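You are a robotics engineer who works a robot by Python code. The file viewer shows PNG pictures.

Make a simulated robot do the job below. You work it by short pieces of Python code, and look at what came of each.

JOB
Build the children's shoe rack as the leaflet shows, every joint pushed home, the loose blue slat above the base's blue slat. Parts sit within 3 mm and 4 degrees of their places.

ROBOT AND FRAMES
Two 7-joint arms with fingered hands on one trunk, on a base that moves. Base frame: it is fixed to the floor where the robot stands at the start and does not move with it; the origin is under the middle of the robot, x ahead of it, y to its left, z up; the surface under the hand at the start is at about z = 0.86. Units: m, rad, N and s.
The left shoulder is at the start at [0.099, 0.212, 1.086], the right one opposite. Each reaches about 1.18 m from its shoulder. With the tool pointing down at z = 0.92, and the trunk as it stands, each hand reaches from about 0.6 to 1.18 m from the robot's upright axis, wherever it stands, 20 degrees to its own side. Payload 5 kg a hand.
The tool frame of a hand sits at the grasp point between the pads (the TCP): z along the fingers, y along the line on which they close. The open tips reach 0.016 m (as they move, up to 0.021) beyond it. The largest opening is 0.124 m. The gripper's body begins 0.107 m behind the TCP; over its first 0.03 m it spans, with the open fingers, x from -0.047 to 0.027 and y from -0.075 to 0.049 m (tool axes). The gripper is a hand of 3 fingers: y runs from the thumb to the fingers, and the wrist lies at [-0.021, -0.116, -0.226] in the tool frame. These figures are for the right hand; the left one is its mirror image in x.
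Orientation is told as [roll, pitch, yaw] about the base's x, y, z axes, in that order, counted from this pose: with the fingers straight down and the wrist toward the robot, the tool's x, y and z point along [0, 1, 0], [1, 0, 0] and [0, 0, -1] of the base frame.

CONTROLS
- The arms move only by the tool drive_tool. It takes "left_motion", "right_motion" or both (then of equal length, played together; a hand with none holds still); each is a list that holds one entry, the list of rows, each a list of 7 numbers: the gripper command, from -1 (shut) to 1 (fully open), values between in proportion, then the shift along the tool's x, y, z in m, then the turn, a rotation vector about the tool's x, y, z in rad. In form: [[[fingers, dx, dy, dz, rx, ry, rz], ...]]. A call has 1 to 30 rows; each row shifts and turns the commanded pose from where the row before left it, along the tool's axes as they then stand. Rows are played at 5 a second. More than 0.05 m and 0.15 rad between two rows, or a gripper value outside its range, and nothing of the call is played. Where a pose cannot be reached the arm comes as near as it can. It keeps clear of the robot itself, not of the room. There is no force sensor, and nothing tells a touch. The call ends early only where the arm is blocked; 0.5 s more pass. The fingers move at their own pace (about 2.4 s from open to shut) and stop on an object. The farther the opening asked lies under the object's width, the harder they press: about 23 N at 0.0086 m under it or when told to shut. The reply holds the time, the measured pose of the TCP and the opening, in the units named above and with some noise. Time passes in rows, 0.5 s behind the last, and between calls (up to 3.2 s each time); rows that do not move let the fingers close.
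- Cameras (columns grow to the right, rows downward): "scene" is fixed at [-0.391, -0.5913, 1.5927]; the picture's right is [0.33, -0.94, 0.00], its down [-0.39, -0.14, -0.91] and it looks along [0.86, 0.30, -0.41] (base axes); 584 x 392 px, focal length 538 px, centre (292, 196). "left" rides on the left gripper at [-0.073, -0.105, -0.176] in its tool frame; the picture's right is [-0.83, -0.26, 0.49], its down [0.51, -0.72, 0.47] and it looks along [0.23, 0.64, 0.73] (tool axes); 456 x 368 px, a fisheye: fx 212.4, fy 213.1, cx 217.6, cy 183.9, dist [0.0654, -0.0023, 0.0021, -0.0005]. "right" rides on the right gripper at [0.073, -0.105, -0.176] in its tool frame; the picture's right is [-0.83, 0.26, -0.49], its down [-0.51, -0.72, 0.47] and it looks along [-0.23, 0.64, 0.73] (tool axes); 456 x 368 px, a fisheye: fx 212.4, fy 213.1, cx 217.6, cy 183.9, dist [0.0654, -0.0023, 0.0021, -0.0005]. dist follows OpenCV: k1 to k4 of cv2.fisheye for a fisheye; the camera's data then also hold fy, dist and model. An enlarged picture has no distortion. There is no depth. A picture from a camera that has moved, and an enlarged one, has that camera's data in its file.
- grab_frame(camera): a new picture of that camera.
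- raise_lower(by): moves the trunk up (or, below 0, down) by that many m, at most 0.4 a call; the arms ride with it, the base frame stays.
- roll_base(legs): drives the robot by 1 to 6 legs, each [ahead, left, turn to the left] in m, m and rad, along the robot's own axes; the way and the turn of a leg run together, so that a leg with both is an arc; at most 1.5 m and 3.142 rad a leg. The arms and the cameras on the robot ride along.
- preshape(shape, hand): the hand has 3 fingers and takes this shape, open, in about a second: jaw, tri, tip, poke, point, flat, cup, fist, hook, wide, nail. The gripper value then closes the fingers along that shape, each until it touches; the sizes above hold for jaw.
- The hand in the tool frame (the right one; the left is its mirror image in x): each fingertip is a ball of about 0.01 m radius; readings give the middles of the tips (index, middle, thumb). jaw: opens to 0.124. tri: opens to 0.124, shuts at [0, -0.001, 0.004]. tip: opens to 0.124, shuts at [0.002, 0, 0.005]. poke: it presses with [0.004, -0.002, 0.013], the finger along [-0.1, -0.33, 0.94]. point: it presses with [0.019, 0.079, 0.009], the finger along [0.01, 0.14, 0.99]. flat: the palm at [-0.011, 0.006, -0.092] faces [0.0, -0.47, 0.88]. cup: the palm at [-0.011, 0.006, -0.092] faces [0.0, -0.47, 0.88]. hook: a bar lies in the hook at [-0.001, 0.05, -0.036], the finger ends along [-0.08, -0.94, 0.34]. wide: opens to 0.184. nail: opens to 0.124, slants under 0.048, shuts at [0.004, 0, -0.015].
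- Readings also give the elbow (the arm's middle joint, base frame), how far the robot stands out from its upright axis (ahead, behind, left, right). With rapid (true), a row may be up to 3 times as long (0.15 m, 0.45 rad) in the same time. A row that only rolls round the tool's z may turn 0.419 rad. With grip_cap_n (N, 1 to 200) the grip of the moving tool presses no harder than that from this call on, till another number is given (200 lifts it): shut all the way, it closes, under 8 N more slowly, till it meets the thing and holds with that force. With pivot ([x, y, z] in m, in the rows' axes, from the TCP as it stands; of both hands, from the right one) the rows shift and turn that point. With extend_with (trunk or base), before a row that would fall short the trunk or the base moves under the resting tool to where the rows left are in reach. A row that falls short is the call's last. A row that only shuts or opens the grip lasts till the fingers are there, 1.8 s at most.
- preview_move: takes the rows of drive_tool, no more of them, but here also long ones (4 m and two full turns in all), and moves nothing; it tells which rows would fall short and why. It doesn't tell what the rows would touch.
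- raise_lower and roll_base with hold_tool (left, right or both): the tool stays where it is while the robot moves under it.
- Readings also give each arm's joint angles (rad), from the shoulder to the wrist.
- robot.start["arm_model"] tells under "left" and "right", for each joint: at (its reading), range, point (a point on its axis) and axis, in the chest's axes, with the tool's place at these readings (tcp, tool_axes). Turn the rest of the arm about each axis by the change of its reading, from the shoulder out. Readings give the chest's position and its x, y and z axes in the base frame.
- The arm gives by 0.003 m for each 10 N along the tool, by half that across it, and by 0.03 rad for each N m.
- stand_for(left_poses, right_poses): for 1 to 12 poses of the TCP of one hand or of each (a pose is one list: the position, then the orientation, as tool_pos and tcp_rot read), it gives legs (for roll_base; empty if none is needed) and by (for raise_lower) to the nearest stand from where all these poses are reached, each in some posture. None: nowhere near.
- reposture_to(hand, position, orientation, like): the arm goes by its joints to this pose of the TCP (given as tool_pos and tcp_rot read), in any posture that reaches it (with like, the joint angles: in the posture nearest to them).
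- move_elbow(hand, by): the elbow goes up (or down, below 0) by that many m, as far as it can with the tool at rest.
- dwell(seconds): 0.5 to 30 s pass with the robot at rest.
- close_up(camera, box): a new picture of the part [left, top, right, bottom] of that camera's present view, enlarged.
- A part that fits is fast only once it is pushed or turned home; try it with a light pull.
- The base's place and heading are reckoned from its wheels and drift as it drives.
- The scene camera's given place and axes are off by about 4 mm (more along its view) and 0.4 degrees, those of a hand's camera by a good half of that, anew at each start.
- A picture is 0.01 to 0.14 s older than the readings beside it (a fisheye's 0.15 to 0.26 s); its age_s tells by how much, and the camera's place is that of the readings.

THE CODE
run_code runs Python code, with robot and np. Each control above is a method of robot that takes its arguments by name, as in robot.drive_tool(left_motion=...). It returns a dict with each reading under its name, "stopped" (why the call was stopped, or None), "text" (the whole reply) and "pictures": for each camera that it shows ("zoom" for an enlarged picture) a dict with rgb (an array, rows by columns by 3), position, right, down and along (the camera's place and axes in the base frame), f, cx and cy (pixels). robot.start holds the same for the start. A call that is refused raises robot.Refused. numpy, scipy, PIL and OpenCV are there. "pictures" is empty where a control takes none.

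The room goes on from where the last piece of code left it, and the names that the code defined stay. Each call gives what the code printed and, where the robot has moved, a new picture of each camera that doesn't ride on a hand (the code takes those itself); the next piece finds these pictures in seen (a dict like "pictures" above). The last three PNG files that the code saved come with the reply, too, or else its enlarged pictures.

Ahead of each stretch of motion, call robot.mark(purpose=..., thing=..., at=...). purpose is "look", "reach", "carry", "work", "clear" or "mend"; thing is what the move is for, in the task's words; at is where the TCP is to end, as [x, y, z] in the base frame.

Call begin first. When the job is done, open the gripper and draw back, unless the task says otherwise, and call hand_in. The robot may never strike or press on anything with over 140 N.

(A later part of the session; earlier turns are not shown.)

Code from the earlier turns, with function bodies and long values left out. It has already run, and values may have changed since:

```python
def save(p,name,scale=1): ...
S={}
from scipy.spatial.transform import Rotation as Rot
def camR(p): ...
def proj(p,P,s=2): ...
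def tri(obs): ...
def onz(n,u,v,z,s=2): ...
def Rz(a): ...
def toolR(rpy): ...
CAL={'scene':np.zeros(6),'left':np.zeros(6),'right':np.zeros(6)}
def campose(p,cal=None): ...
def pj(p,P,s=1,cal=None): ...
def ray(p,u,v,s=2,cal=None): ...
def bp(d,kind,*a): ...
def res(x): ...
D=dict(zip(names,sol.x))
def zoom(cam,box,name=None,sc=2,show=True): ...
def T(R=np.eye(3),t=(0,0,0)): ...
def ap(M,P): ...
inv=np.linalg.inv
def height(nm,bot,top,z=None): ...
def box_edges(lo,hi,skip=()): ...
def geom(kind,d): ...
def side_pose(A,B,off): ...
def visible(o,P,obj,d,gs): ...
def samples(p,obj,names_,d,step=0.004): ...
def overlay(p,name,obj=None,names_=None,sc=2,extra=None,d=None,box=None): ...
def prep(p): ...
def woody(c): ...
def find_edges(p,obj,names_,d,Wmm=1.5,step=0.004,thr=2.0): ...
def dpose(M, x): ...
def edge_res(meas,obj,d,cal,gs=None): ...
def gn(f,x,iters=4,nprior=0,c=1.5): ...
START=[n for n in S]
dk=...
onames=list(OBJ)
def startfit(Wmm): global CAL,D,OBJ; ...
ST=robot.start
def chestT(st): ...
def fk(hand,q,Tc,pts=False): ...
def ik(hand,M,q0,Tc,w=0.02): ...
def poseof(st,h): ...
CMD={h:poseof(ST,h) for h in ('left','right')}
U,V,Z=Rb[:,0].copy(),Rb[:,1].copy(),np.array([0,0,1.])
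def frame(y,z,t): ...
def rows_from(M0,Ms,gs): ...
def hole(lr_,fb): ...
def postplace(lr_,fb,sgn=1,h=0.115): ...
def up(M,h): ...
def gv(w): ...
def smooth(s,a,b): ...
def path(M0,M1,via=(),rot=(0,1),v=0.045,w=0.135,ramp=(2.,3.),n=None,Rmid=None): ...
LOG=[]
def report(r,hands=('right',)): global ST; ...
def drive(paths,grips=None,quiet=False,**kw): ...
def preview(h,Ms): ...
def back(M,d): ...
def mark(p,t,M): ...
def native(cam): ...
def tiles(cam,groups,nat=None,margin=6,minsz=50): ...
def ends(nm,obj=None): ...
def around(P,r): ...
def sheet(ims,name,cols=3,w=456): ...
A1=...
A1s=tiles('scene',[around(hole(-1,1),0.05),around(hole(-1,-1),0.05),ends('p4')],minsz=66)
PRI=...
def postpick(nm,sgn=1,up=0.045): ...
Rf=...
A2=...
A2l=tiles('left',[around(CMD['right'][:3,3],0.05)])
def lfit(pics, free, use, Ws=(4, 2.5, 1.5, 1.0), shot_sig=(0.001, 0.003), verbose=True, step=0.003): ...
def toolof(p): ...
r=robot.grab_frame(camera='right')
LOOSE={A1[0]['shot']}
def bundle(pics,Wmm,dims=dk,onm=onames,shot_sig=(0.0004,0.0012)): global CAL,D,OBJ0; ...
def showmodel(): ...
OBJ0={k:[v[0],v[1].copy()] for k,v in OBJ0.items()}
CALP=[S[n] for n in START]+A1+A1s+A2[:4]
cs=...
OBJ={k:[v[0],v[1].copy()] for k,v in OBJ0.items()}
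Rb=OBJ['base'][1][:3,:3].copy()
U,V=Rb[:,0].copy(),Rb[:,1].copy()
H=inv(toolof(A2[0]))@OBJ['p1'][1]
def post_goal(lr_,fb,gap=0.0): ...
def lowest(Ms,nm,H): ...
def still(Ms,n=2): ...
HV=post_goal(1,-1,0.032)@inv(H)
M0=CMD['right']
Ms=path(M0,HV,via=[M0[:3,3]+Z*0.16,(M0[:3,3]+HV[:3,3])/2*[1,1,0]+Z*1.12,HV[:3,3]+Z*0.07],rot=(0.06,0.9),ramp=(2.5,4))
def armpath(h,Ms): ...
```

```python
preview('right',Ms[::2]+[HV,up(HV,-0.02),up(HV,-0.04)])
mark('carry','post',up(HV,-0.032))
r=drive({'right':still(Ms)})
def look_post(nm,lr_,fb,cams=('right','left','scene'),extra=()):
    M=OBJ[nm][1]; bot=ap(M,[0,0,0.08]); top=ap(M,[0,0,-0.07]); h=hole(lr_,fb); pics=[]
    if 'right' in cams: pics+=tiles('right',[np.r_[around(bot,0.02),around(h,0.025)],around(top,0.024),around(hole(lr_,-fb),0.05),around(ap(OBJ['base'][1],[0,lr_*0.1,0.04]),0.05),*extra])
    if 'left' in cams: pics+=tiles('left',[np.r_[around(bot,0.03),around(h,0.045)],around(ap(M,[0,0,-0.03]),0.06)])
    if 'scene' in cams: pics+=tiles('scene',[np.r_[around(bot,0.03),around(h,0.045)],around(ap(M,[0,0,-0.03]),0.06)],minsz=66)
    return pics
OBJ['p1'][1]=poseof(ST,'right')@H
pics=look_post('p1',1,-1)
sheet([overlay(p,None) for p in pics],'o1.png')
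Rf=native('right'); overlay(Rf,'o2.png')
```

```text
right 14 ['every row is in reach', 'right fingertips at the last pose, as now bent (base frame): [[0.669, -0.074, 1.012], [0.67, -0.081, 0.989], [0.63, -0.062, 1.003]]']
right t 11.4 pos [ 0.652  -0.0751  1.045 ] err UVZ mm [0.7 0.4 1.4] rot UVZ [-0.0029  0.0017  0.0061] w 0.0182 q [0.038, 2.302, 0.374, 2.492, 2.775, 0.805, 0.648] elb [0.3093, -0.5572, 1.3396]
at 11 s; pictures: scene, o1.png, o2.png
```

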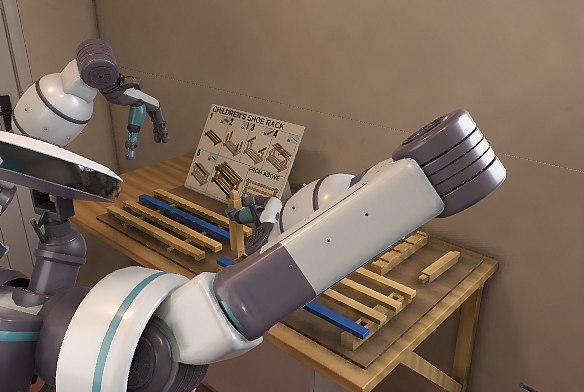

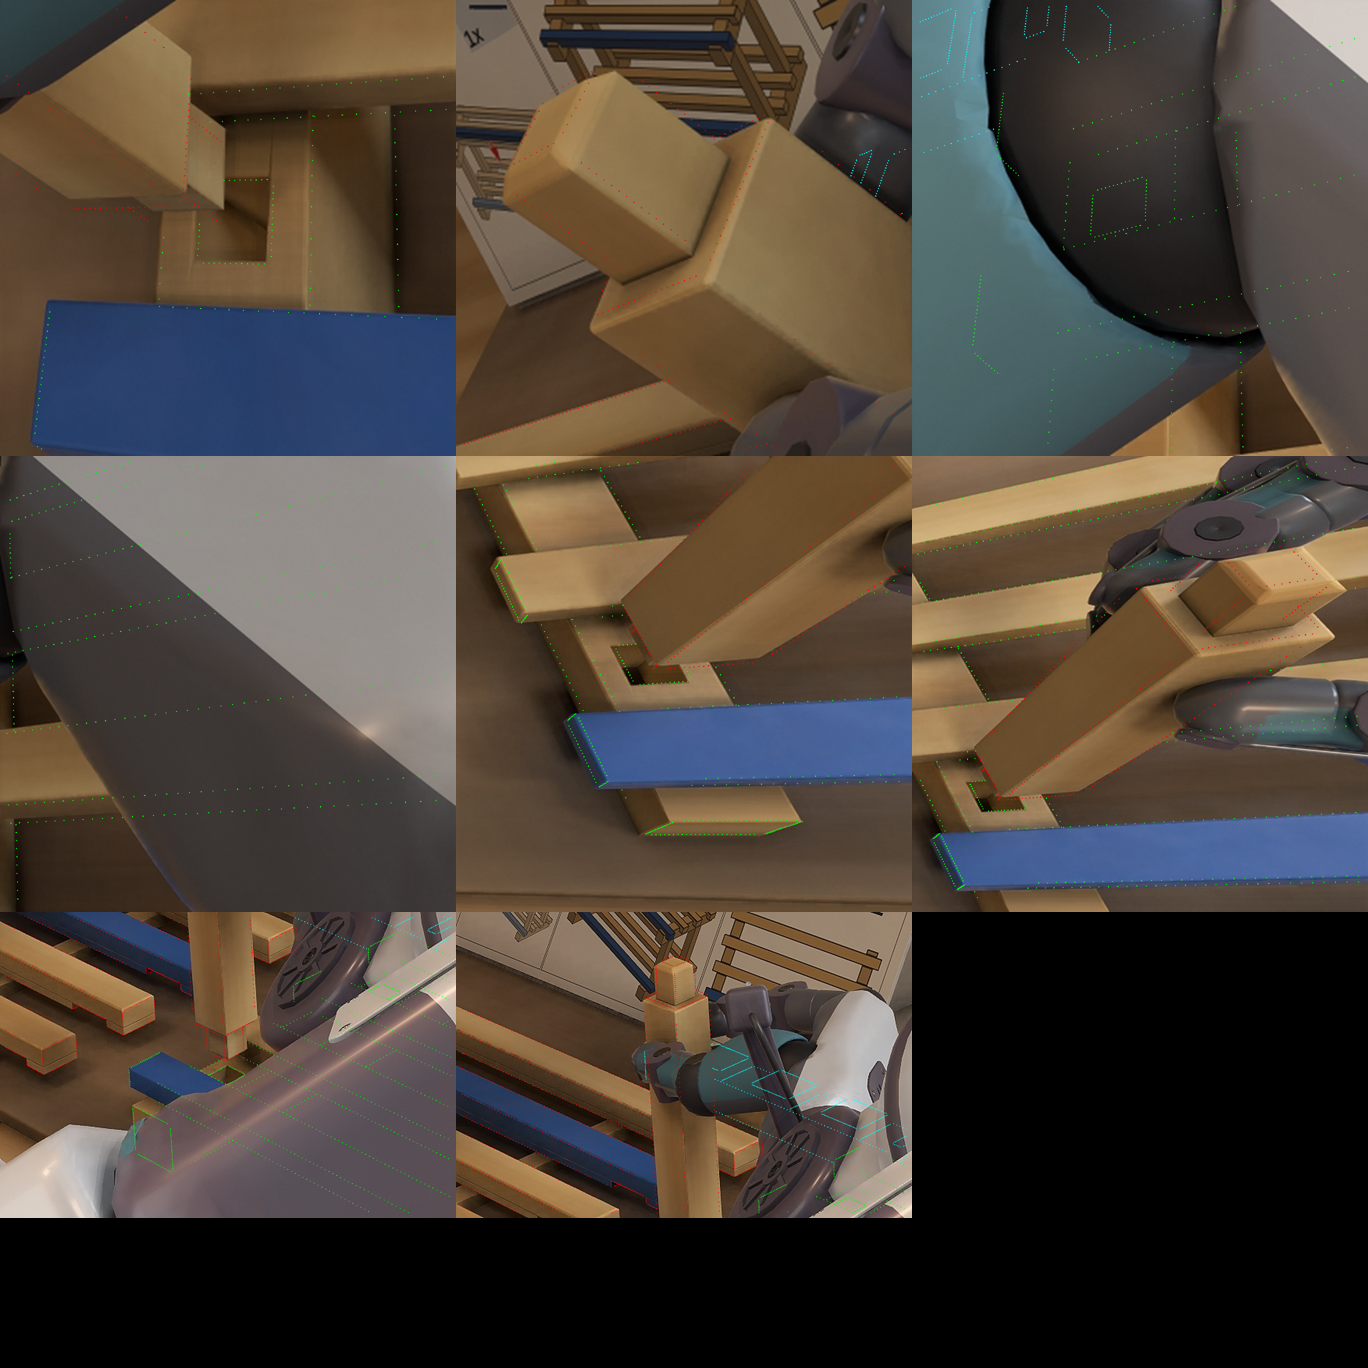

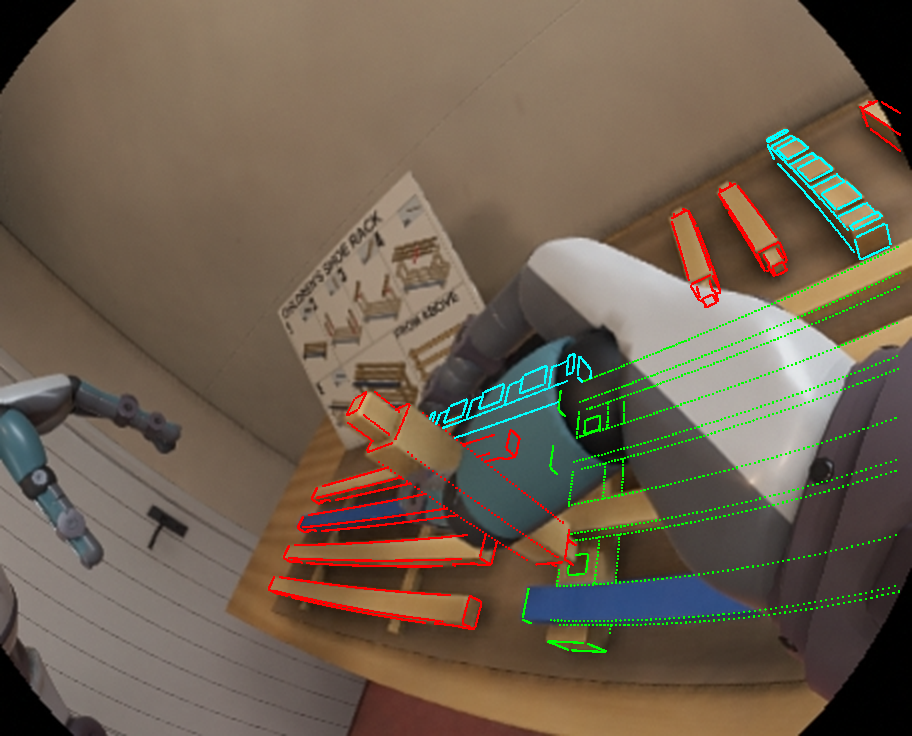

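```python
def post_err(nm,lr_,fb):
    G=post_goal(lr_,fb); M=OBJ[nm][1]; tip=ap(M,[0,0,D['Lp']/2+D['tl']])
    print(nm,'tip-hole UVZ mm',(Rb.T@(tip-hole(lr_,fb))*1000).round(2),'turn UVZ deg',np.degrees(Rb.T@Rot.from_matrix(M[:3,:3]@G[:3,:3].T).as_rotvec()).round(2),'shoulder gap',round((ap(M,[0,0,D['Lp']/2])[2]-hole(lr_,fb)[2])*1000,2))
extra=tiles('right',[around(ap(OBJ['base'][1],[-0.09,0.19,0.03]),0.04),ends('p3'),around(ap(OBJ['s1'][1],[0,-0.2,0]),0.04)])
for p in extra: p['shot']=pics[0]['shot']
pics=pics[:2]+pics[4:]+extra
M_=OBJ['p1'][1].copy()
lfit(pics,{'p1':(0.004,0.05)},['base','p3','s1','s2','sB'],Ws=(3,2,1.3,1)); post_err('p1',1,-1)
PA=OBJ['p1'][1].copy()
sheet([overlay(p,None) for p in pics],'o1.png')
OBJ['p1'][1]=M_.copy(); lfit([p for p in pics if p['cam']=='right'],{'p1':(0.004,0.05)},['base','p3','s1','s2','sB'],Ws=(3,2,1.3,1)); post_err('p1',1,-1)
OBJ['p1'][1]=PA
```

```text
n 1381 med 0.62
  p1 moved UVZ [-0.26 -0.99  0.08] turn [ 0.0039 -0.025  -0.0054] sd [0.12 0.07 0.1 ] [0.0009 0.0011 0.0035] pts 414
  shot 6 right [ 0.37  0.6  -0.38] [-0.001   0.003  -0.0024]
  shot 7 left [ 0.02 -0.94 -2.55] [-0.002   0.0002  0.0003]
p1 tip-hole UVZ mm [ 2.46 -0.61 13.45] turn UVZ deg [ 0.05 -1.34  0.04] shoulder gap 33.43
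n 484 med 0.45
  p1 moved UVZ [-0.08 -1.17 -0.14] turn [ 0.0025 -0.0243  0.0186] sd [0.49 0.39 0.39] [0.003  0.0039 0.0064] pts 106
  shot 6 right [ 0.21 -0.04 -0.48] [ 0.0004  0.0024 -0.0018]
p1 tip-hole UVZ mm [ 2.58 -0.89 13.23] turn UVZ deg [-0.03 -1.29  1.41] shoulder gap 33.21
at 11 s; pictures: o1.png
```

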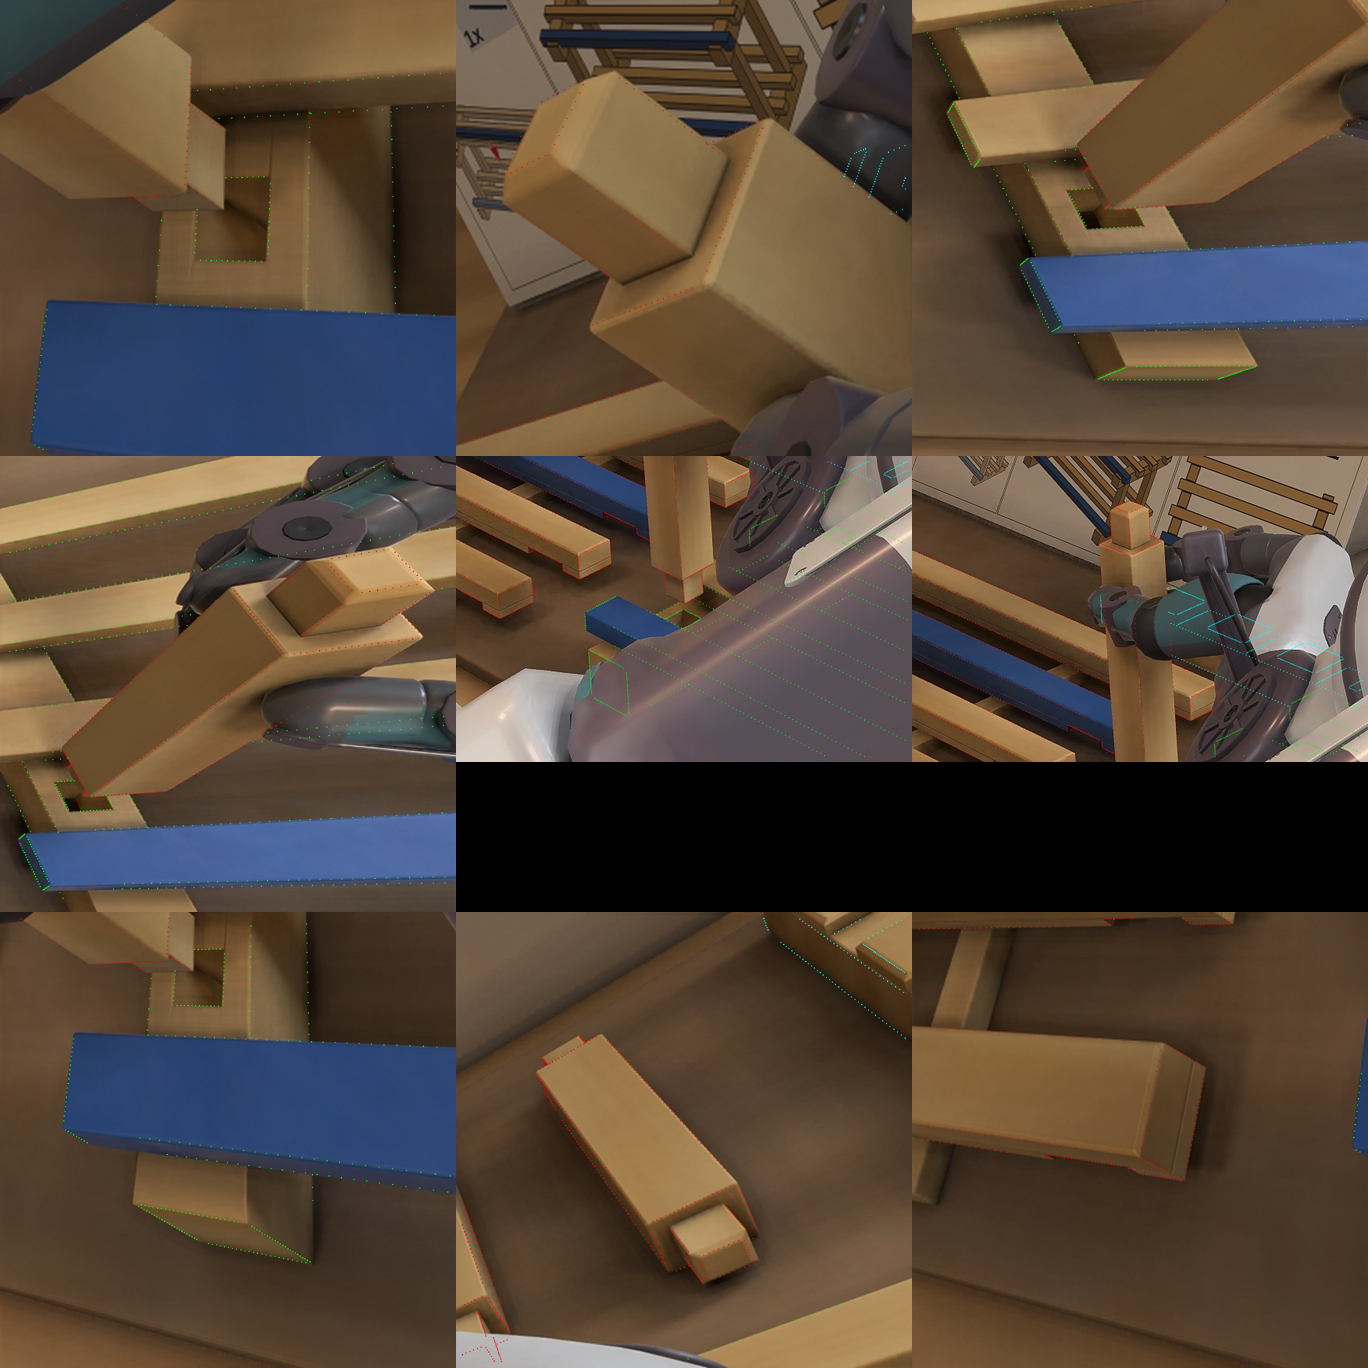

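```python
def cmd_for(h,nm,goal): return goal@inv(OBJ[nm][1])@CMD[h]
def insert_path(h,nm,goalf,g_align,g_end,v=0.006):
    A=cmd_for(h,nm,goalf(g_align)); B=cmd_for(h,nm,goalf(g_end))
    return path(CMD[h],A,via=[(CMD[h][:3,3]+A[:3,3])/2*[0,0,1]+A[:3,3]*[1,1,0]],v=0.005,ramp=(1,1.5))+path(A,B,v=v,ramp=(2,2))
Hc=inv(poseof(ST,'right'))@OBJ['p1'][1]
Ms=insert_path('right','p1',lambda g:post_goal(1,-1,g),0.0235,-0.003); print(len(Ms))
mark('work','post',Ms[-1])
r=drive({'right':still(Ms)}); print(r['right_fingertips'])
OBJ['p1'][1]=poseof(ST,'right')@Hc; post_err('p1',1,-1)
def look_post(nm,lr_,fb,cams=('right','left','scene'),extra=()):
    M=OBJ[nm][1]; bot=ap(M,[0,0,0.08]); top=ap(M,[0,0,-0.07]); h=hole(lr_,fb); pics=[]
    if 'right' in cams: pics+=tiles('right',[np.r_[around(bot,0.02),around(h,0.025)],around(top,0.024),around(ap(OBJ['base'][1],[fb*0.0613-0.03,lr_*0.19,0.03]),0.045),*extra])
    if 'left' in cams: pics+=tiles('left',[np.r_[around(bot,0.03),around(h,0.045)],around(ap(M,[0,0,-0.03]),0.06)])
    if 'scene' in cams: pics+=tiles('scene',[np.r_[around(bot,0.03),around(h,0.045)],around(ap(M,[0,0,-0.03]),0.06)],minsz=66)
    return pics
pics=look_post('p1',1,-1,extra=[ends('p3'),around(ap(OBJ['s1'][1],[0,-0.2,0]),0.04)])
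lfit(pics,{'p1':(0.004,0.05),'base':((0.002,0.002,0.0003),(0.001,0.001,0.01))},['base','p3','s1','s2','sB'],Ws=(3,2,1.3,1)); post_err('p1',1,-1)
sheet([overlay(p,None) for p in pics],'o1.png')
```

```text
11
right t 14.3 pos [ 0.6527 -0.0743  1.0095] err UVZ mm [0.5 0.7 2.3] rot UVZ [ 0.002  -0.0046 -0.0032] w 0.0184 q [-0.068, 2.306, 0.386, 2.485, 2.723, 0.869, 0.653] elb [0.336, -0.5583, 1.3193]
[[0.0088, 0.0182, 0.0047], [-0.0152, 0.0175, 0.0046], [0.002, -0.0201, 0.003]]
p1 tip-hole UVZ mm [  0.63   0.92 -22.02] turn UVZ deg [ 0.27 -0.36 -0.54] shoulder gap -2.03
n 1497 med 0.56
  p1 moved UVZ [-0.39 -0.14  2.08] turn [-0.004   0.0037 -0.0029] sd [0.15 0.09 0.12] [0.0009 0.0012 0.0037] pts 399
  base moved UVZ [ 0.06  0.27 -0.09] turn [ 0.0001 -0.0005  0.0014] sd [0.26 0.1  0.16] [0.0007 0.0008 0.0012] pts 493
  shot 10 right [0.17 0.64 0.79] [-0.0012 -0.0021  0.0009]
  shot 11 left [-0.44 -0.57 -1.57] [-0.0008 -0.0002  0.0012]
p1 tip-hole UVZ mm [  0.12   0.23 -19.83] turn UVZ deg [ 0.04 -0.12 -0.78] shoulder gap 0.16
at 14 s; pictures: scene, o1.png
```

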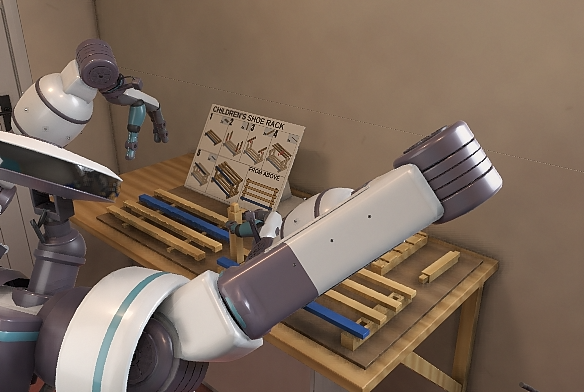

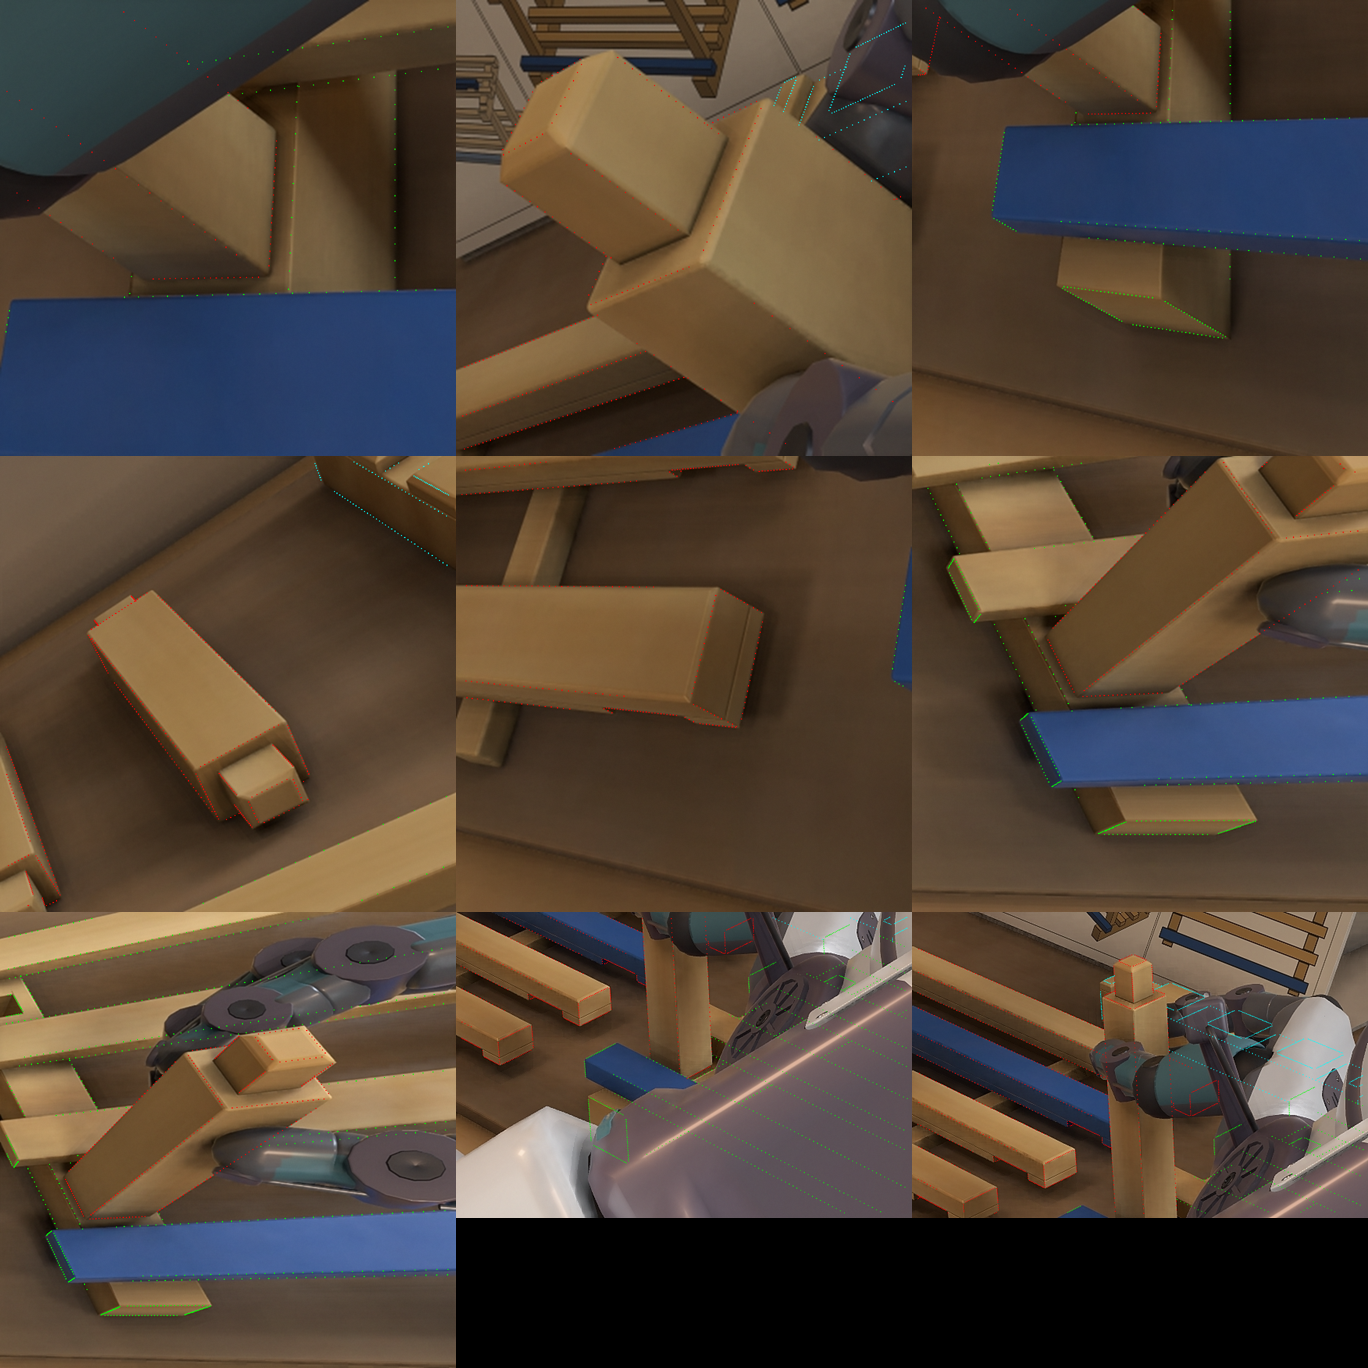

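```python
Mflush=up(CMD['right'],0.003)
mark('work','post',up(Mflush,-0.008))
r=drive({'right':still([up(Mflush,-0.0055),up(Mflush,-0.008)],1)}); print(r['right_fingertips'])
Mp=poseof(r,'right')
pp=tiles('right',[around(ap(OBJ['p1'][1],[0,0,-0.07]),0.024)])
mark('work','post',up(Mflush,0.002))
r=drive({'right':still([up(Mflush,-0.004),up(Mflush,0.0),up(Mflush,0.0025)],2)}); print(r['right_fingertips'])
B0=OBJ['base'][1].copy()
pics=look_post('p1',1,-1,extra=[ends('p3'),around(ap(OBJ['s1'][1],[0,-0.2,0]),0.04)])
lfit(pics,{'p1':(0.004,0.05),'base':((0.002,0.002,0.003),(0.02,0.02,0.01))},['base','p3','s1','s2','sB'],Ws=(3,2,1.3,1)); post_err('p1',1,-1); print(hole(1,-1))
sheet([overlay(p,None) for p in pics+pp],'o1.png')
```

```text
right t 15.2 pos [ 0.6529 -0.075   1.0036] err UVZ mm [1.  0.1 1.4] rot UVZ [ 0.002  -0.0026 -0.0012] w 0.0184 q [-0.084, 2.306, 0.386, 2.484, 2.714, 0.876, 0.653] elb [0.3396, -0.5583, 1.3164]
[[0.0091, 0.0172, 0.005], [-0.0152, 0.0175, 0.0046], [0.0016, -0.0193, 0.0027]]
right t 16.5 pos [ 0.6523 -0.0745  1.0127] err UVZ mm [ 0.2  0.4 -0. ] rot UVZ [-0.003   0.0004 -0.0022] w 0.0156 q [-0.051, 2.306, 0.382, 2.489, 2.738, 0.857, 0.651] elb [0.3327, -0.5591, 1.3221]
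[[0.0074, 0.0138, 0.0051], [-0.0153, 0.0165, 0.0029], [-0.0012, -0.0185, 0.0027]]
n 1380 med 0.56
  p1 moved UVZ [ 0.1  -0.78  1.6 ] turn [ 0.0028 -0.0139  0.042 ] sd [0.19 0.11 0.24] [0.0012 0.0016 0.004 ] pts 311
  base moved UVZ [ 0.88 -0.13 -0.36] turn [ 0.0042 -0.0028  0.0003] sd [0.34 0.12 0.3 ] [0.0015 0.002  0.0015] pts 481
  shot 14 right [-1.29  1.28 -0.93] [ 0.0006  0.0023 -0.0002]
  shot 15 left [-0.51 -0.34 -1.02] [-0.0014  0.0006  0.0021]
p1 tip-hole UVZ mm [  0.73   0.01 -18.48] turn UVZ deg [-0.03 -0.75  1.6 ] shoulder gap 1.51
[ 0.654  -0.067   0.8994]
at 17 s; pictures: scene, o1.png
```

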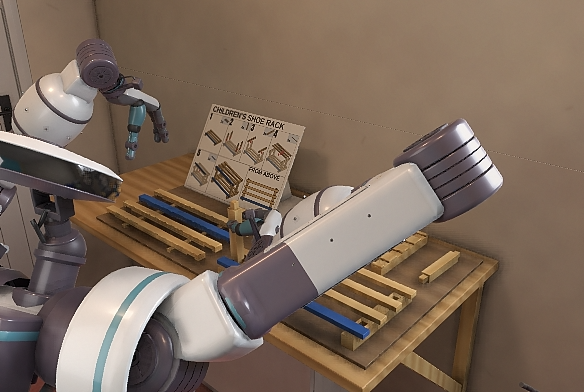

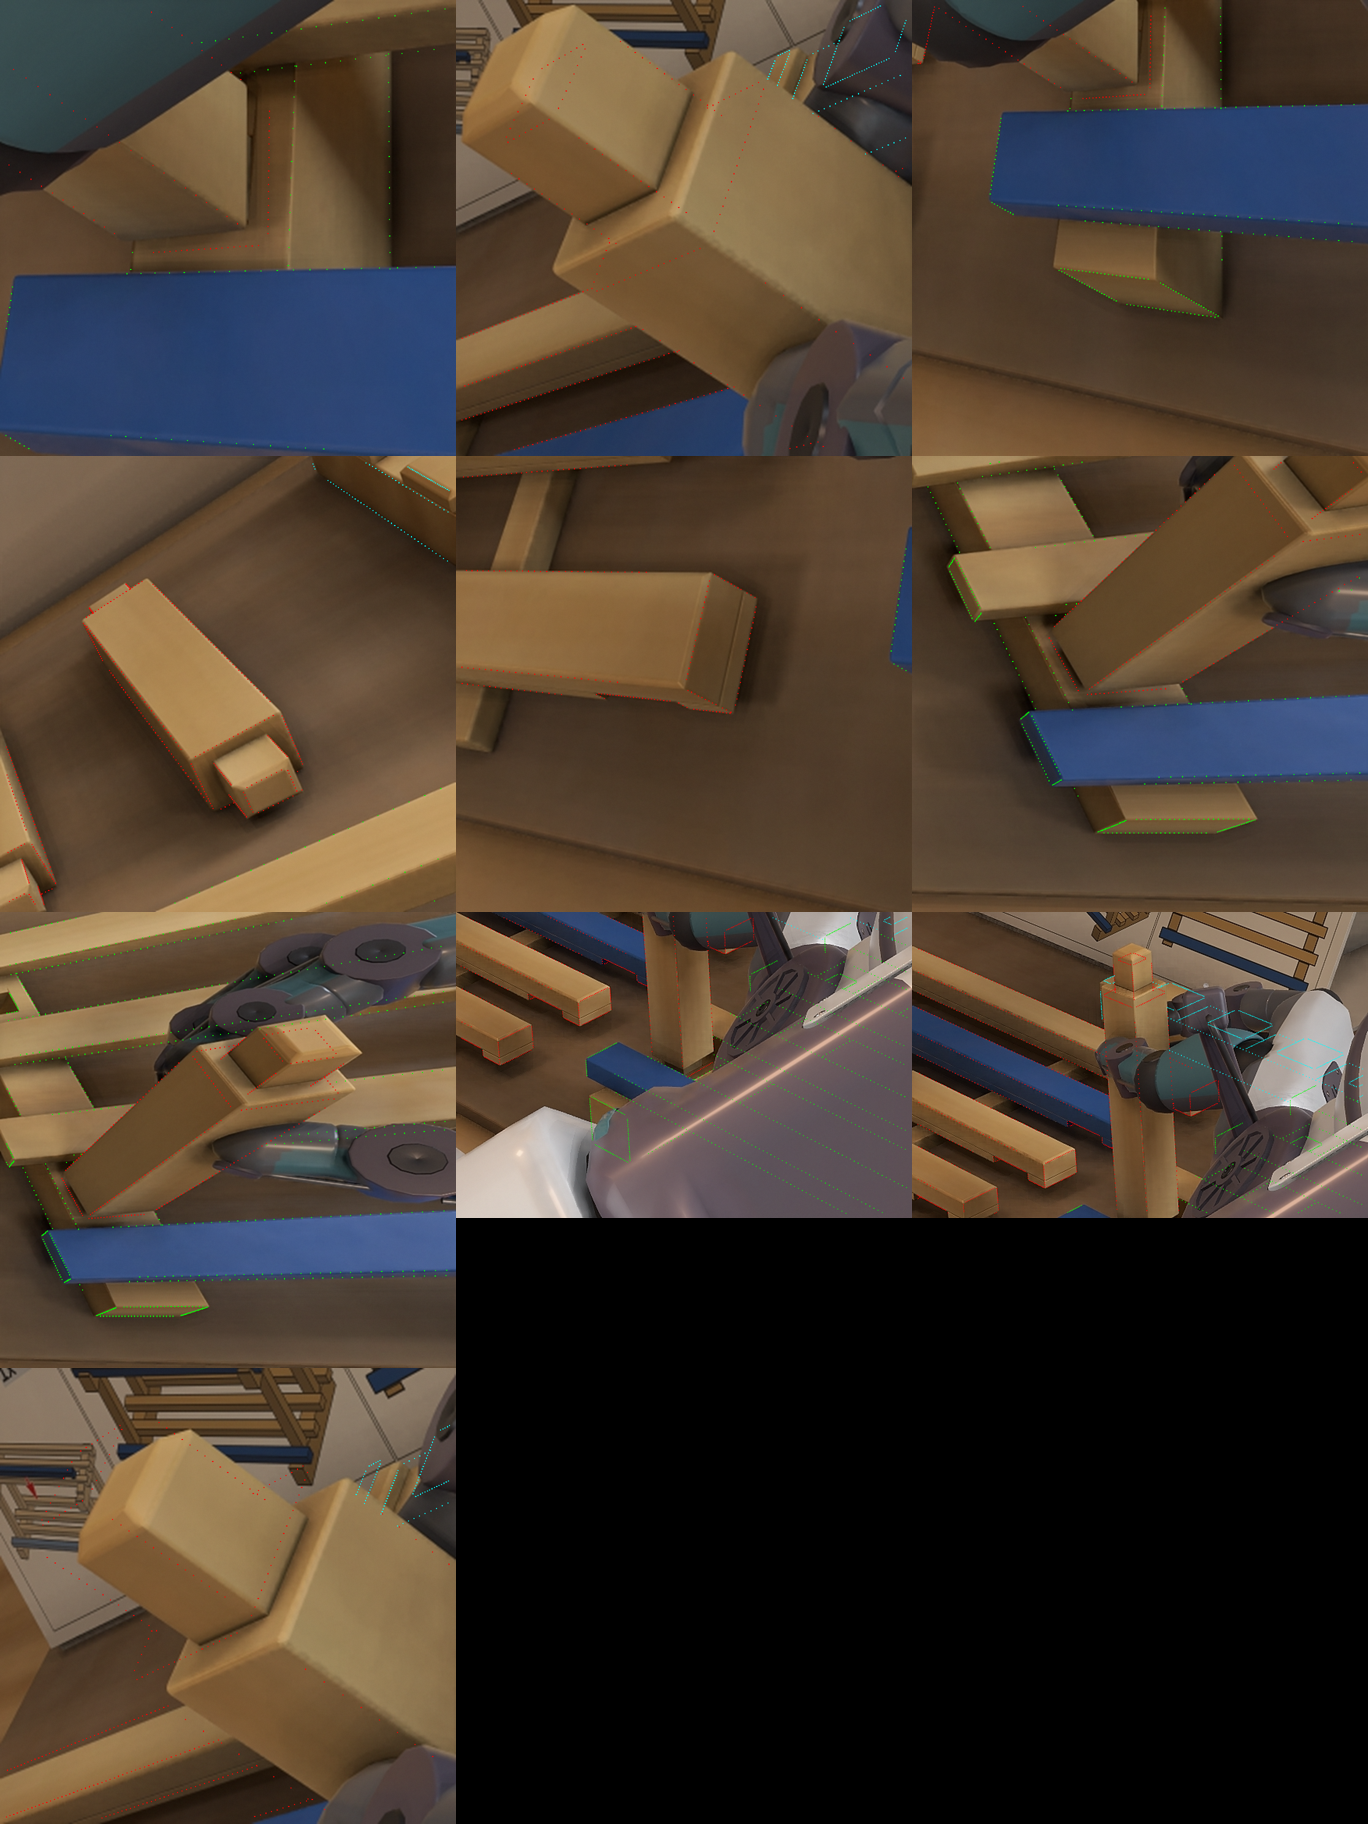

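```python
OBJ['base'][1]=OBJ0['base'][1].copy()
OBJ['p1'][1]=post_goal(1,-1,0.007)
lfit(pics,{'p1':(0.004,0.05)},['base','p3','s1','s2','sB'],Ws=(3,2,1.3,1)); post_err('p1',1,-1)
print(inv(poseof(ST,'right'))@OBJ['p1'][1])
tp=ap(poseof(ST,'right'),ST['right_fingertips'])
g=tiles('left',[around(CMD['right'][:3,3],0.04)])+tiles('scene',[around(CMD['right'][:3,3],0.03)],minsz=40)+tiles('right',[around(CMD['right'][:3,3],0.04)])
for i,p in enumerate(g): overlay(p,f'o{i}.png',names_=['p1'],extra=tp)
```

```text
n 1472 med 0.76
  p1 moved UVZ [-0.56 -0.52  0.41] turn [ 0.0043 -0.0163  0.0314] sd [0.1  0.07 0.1 ] [0.0009 0.0012 0.0037] pts 403
  shot 14 right [-1.77  1.3  -1.35] [ 0.0014  0.0012 -0.0007]
  shot 15 left [-0.06 -1.3  -0.09] [0.0018 0.0021 0.0011]
p1 tip-hole UVZ mm [  0.9   -0.1  -12.56] turn UVZ deg [ 0.25 -0.93  1.8 ] shoulder gap 7.42
[[ 0.2218  0.0248 -0.9748 -0.0337]
 [-0.0317  0.9993  0.0182 -0.0023]
 [ 0.9746  0.0268  0.2225  0.0149]
 [ 0.      0.      0.      1.    ]]
at 17 s; pictures: o0.png, o1.png, o2.png
```

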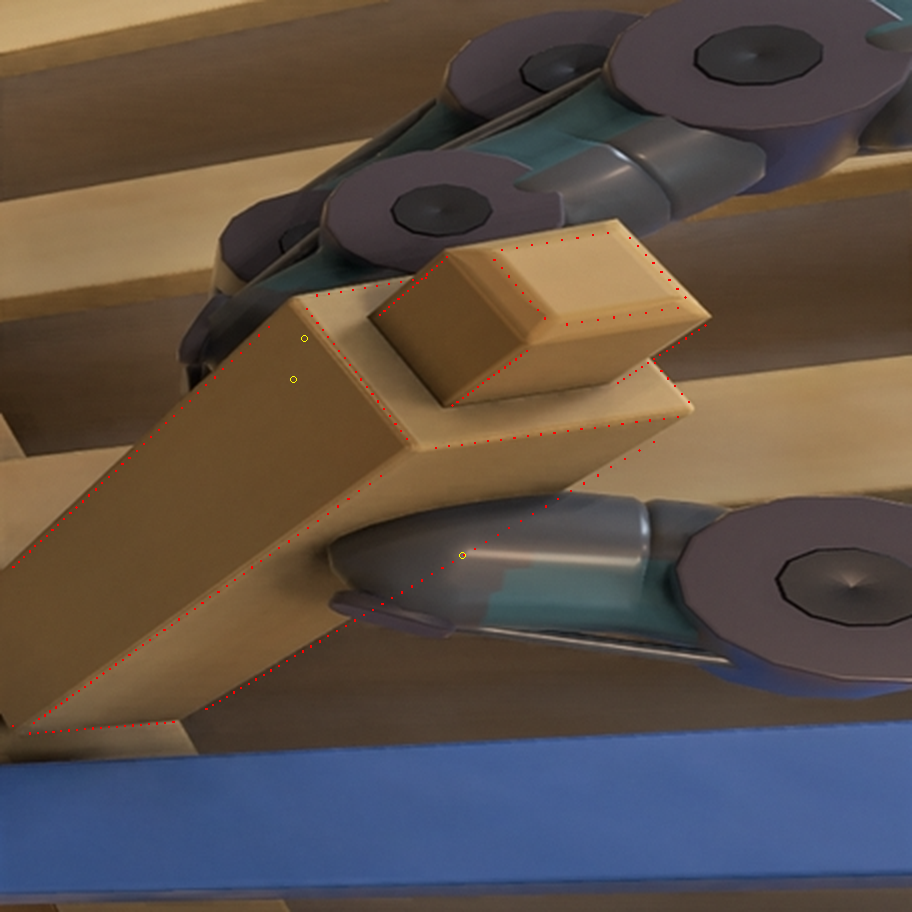

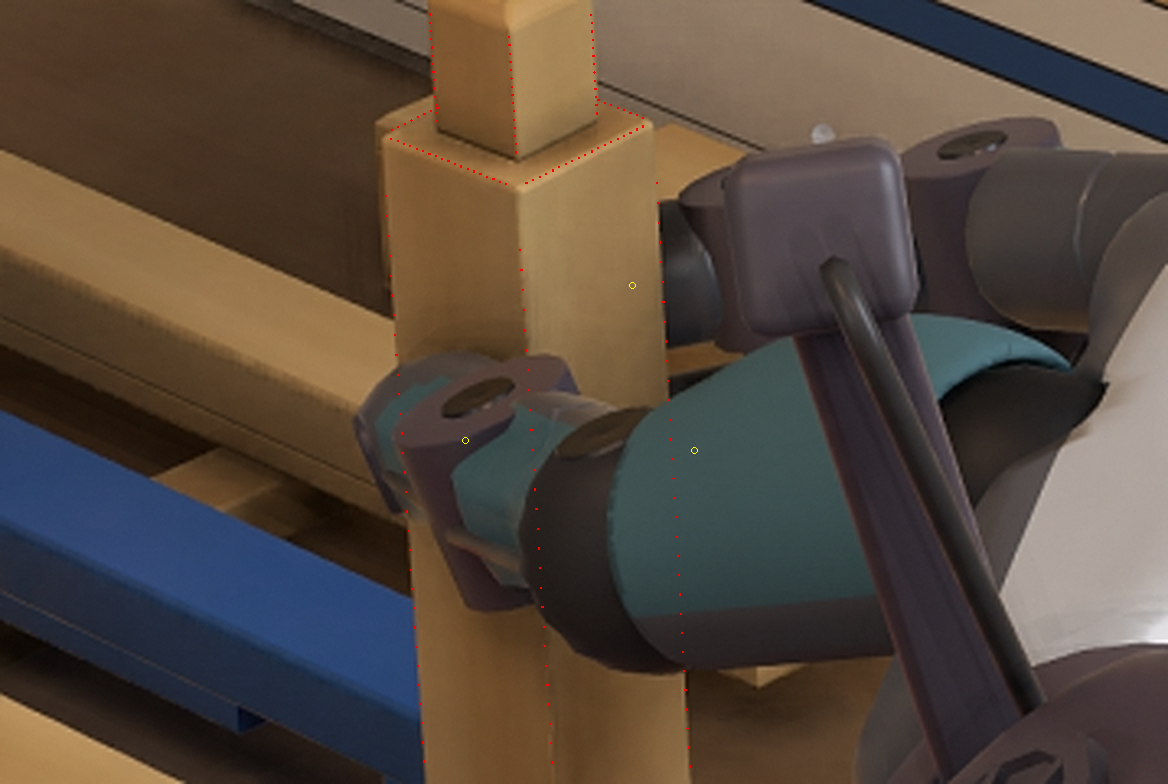

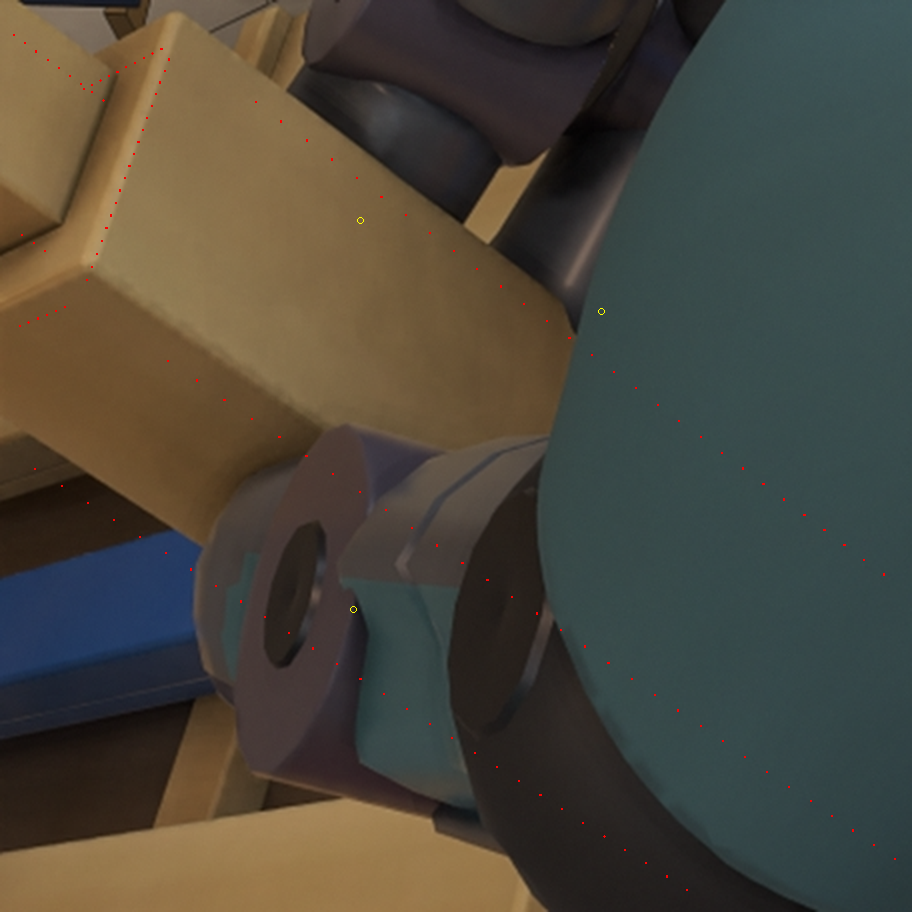

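```python
PLANAR=((0.002,0.002,0.0002),(0.0005,0.0005,0.01))
lfit(pics,{'p1':(0.004,0.05),'base':PLANAR},['base','p3','s1','s2','sB'],Ws=(2,1.3,1)); post_err('p1',1,-1)
def down(yaw,t): return T(toolR([0,0,np.radians(yaw)]),t)
for yaw in (-22,-50,-80,-112):
    q=np.array(ST['left_joint angles']); Ms=[]
    for a,b in [(1,-1),(1,1),(-1,-1),(-1,1)]:
        M=down(yaw,hole(a,b)+Z*0.178); q,e=ik('left',M,q,chestT(ST)); P=fk('left',q,chestT(ST),True)[1]; Ms.append(M)
        print(yaw,a,b,q.round(2),round(e,3),P[3].round(2),P[5].round(2))
    preview('left',Ms)
```

```text
n 1293 med 0.6
  p1 moved UVZ [ 0.45  0.32 -0.  ] turn [-0.0003  0.0012 -0.0042] sd [0.21 0.11 0.14] [0.0009 0.0012 0.0039] pts 365
  base moved UVZ [1.19 0.21 0.02] turn [ 0.     -0.0002  0.0026] sd [0.4  0.12 0.15] [0.0005 0.0005 0.0018] pts 414
  shot 14 right [ 0.26  0.72 -1.54] [-0.0011 -0.0022  0.0001]
  shot 15 left [ 0.06 -0.28 -1.24] [-0.0016  0.002   0.0035]
p1 tip-hole UVZ mm [  0.56   0.13 -12.58] turn UVZ deg [ 0.23 -0.85  1.4 ] shoulder gap 7.41
-22 1 -1 [ 2.05  0.36 -0.89  2.02  1.07 -1.9   0.97] 0.0 [0.55 0.35 1.04] [ 0.55 -0.    1.3 ]
-22 1 1 [ 2.1   0.26 -0.96  1.69  0.99 -1.75  0.79] 0.0 [0.57 0.31 1.06] [ 0.67 -0.05  1.3 ]
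-22 -1 -1 [ 2.2  -0.35 -1.1   1.63  0.89 -1.95  1.29] 0.0 [0.54 0.02 1.1 ] [ 0.41 -0.36  1.3 ]
-22 -1 1 [ 2.24 -0.39 -1.12  1.29  0.85 -1.75  1.08] 0.0 [0.53 0.   1.12] [ 0.53 -0.4   1.3 ]
left 4 ['left hand would fall short: row 3, 4 (row 3: the arm would meet the other arm; short by 0.101 m and 0.0 rad; another posture of the arm reaches the last pose; with extend_with the robot looks for a place from which the rows are in reach)', 'left fingertips at the last pose, as now bent (base frame): [[0.688, -0.501, 1.073], [0.697, -0.478, 1.072], [0.559, -0.439, 1.075]]']
-50 1 -1 [ 1.98  0.39 -0.8   1.97  1.26 -1.73  0.49] 0.0 [0.55 0.37 1.01] [0.6  0.04 1.3 ]
-50 1 1 [ 2.04  0.27 -0.86  1.62  1.19 -1.62  0.29] 0.0 [0.56 0.31 1.04] [ 0.71 -0.01  1.3 ]
-50 -1 -1 [ 2.14 -0.28 -1.05  1.66  1.   -1.72  0.85] 0.0 [0.55 0.05 1.08] [ 0.45 -0.32  1.3 ]
-50 -1 1 [ 2.18 -0.33 -1.05  1.31  0.99 -1.56  0.61] 0.0 [0.54 0.03 1.09] [ 0.57 -0.36  1.3 ]
left 4 ['left hand would fall short: row 3, 4 (row 3: the arm would meet the other arm; short by 0.075 m and 0.0 rad; another posture of the arm reaches the last pose; with extend_with the robot looks for a place from which the rows are in reach)', 'left fingertips at the last pose, as now bent (base frame): [[0.664, -0.527, 1.073], [0.683, -0.51, 1.072], [0.579, -0.411, 1.075]]']
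-80 1 -1 [ 1.92  0.32 -0.69  1.83  1.49 -1.74 -0.04] 0.0 [0.55 0.34 0.98] [0.66 0.05 1.3 ]
-80 1 1 [ 2.    0.19 -0.75  1.46  1.42 -1.68 -0.27] 0.0 [0.57 0.28 1.02] [0.77 0.   1.3 ]
-80 -1 -1 [ 2.05 -0.28 -0.96  1.59  1.18 -1.61  0.29] 0.0 [0.55 0.05 1.04] [ 0.51 -0.3   1.3 ]
-80 -1 1 [ 2.12 -0.35 -0.93  1.2   1.19 -1.5   0.02] 0.0 [0.54 0.02 1.07] [ 0.63 -0.35  1.3 ]
left 4 ['left hand would fall short: row 3 (row 3: the arm would meet the other arm; short by 0.038 m and 0.0 rad; another posture of the arm reaches the last pose; with extend_with the robot looks for a place from which the rows are in reach)', 'left fingertips at the last pose, as now bent (base frame): [[0.629, -0.538, 1.073], [0.653, -0.533, 1.072], [0.613, -0.395, 1.075]]']
-112 1 -1 [ 1.89  0.18 -0.6   1.64  1.67 -1.95 -0.53] 0.0 [0.56 0.28 0.97] [0.72 0.03 1.3 ]
-112 1 1 [ 2.02  0.07 -0.67  1.21  1.57 -1.9  -0.81] 0.0 [0.57 0.22 1.03] [ 0.83 -0.01  1.3 ]
-112 -1 -1 [ 2.   -0.36 -0.85  1.41  1.41 -1.69 -0.31] 0.0 [0.53 0.02 1.02] [ 0.58 -0.32  1.3 ]
-112 -1 1 [ 2.2  -0.4  -0.95  0.93  1.58 -1.54 -0.62] 0.0 [ 0.53 -0.    1.11] [ 0.69 -0.37  1.3 ]
left 4 ['every row is in reach', 'left fingertips at the last pose, as now bent (base frame): [[0.59, -0.529, 1.073], [0.614, -0.538, 1.072], [0.652, -0.4, 1.075]]']
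at 17 s; pictures: scene
```

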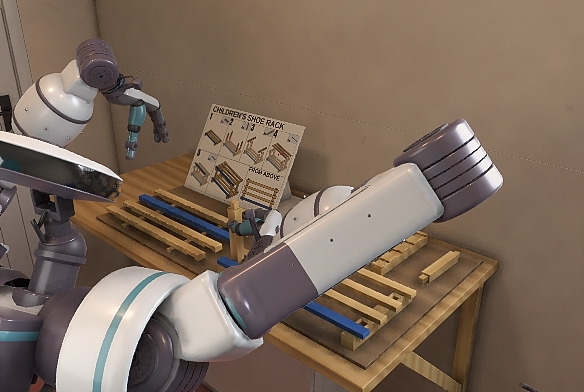

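```python
def post_top(nm): return ap(OBJ[nm][1],[0,0,-D['Lp']/2-D['tl']])
TIPOFF=np.array([-0.002,0.0,0.018])   # contact point of the shut left fingers, tool frame
def press_pose(top,yaw,h,off=TIPOFF): return down(yaw,top+Z*h)@T(t=-off)
top=hole(1,-1)+Z*0.16
LH=press_pose(top,-50,0.035)
Ml=path(CMD['left'],LH,via=[LH[:3,3]+Z*0.06],v=0.035,n=15)
Hc=inv(poseof(ST,'right'))@OBJ['p1'][1]
A=cmd_for('right','p1',post_goal(1,-1,0.0245)); B=cmd_for('right','p1',post_goal(1,-1,-0.001))
Mr=path(CMD['right'],A,v=0.006,ramp=(1,2))+path(A,B,v=0.006,ramp=(2,2))
print(len(Ml),len(Mr)); preview('left',Ml)
mark('mend','post',B)
r=drive({'right':still(Mr),'left':still(Ml)},{'left':-1}); print(r['left_fingertips'])
OBJ['p1'][1]=post_goal(1,-1,0.0)
tp=ap(poseof(ST,'left'),ST['left_fingertips'])
pics=look_post('p1',1,-1,extra=[ends('p3'),around(ap(OBJ['s1'][1],[0,-0.2,0]),0.04)])
lfit(pics,{'p1':(0.004,0.05),'base':PLANAR},['base','p3','s1','s2','sB'],Ws=(3,2,1.3,1)); post_err('p1',1,-1)
g=tiles('right',[around(top+Z*0.025,0.04)])+tiles('scene',[around(top+Z*0.025,0.04)],minsz=40)+tiles('left',[around(top+Z*0.025,0.04)])
sheet([overlay(p,None) for p in pics],'o1.png')
sheet([overlay(p,None,names_=['p1'],extra=np.r_[tp,[top+Z*0.035]]) for p in g],'o2.png',cols=2,w=700)
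```

```text
15 12
left 15 ['every row is in reach', 'left fingertips at the last pose, as now bent (base frame): [[0.694, -0.126, 1.108], [0.713, -0.11, 1.107], [0.609, -0.011, 1.11]]']
right t 20.4 pos [ 0.6545 -0.0726  1.0058] err UVZ mm [0.4 2.6 1.5] rot UVZ [ 0.0031 -0.0025  0.0002] w 0.0164 q [-0.077, 2.32, 0.389, 2.489, 2.754, 0.89, 0.653] elb [0.3428, -0.554, 1.3205]
left t 20.4 pos [ 0.6528 -0.0669  1.1137] err UVZ mm [-2.2 -2.3  1.5] rot UVZ [-0.0014 -0.0004  0.0047] w 0.0197 q [2.218, 0.496, -1.019, 1.929, 1.44, -1.539, 0.541] elb [0.535, 0.4142, 1.1128]
[[-0.0079, 0.0159, 0.0049], [0.0149, 0.0161, 0.0048], [-0.0004, -0.0247, 0.004]]
n 1258 med 0.46
  p1 moved UVZ [ 0.4  -0.06  0.22] turn [ 0.0031 -0.      0.0265] sd [0.16 0.09 0.14] [0.0009 0.0014 0.0044] pts 345
  base moved UVZ [-0.55 -0.42  0.07] turn [-0.0001  0.     -0.0046] sd [0.19 0.08 0.12] [0.0004 0.0005 0.0009] pts 340
  shot 20 right [0.04 1.09 0.06] [0.0014 0.0017 0.0005]
  shot 21 left [-1.9  -0.91 -0.42] [-0.0001  0.0003 -0.0002]
p1 tip-hole UVZ mm [  0.1    0.36 -19.82] turn UVZ deg [ 0.19 -0.    1.78] shoulder gap 0.16
at 21 s; pictures: scene, o1.png, o2.png
```

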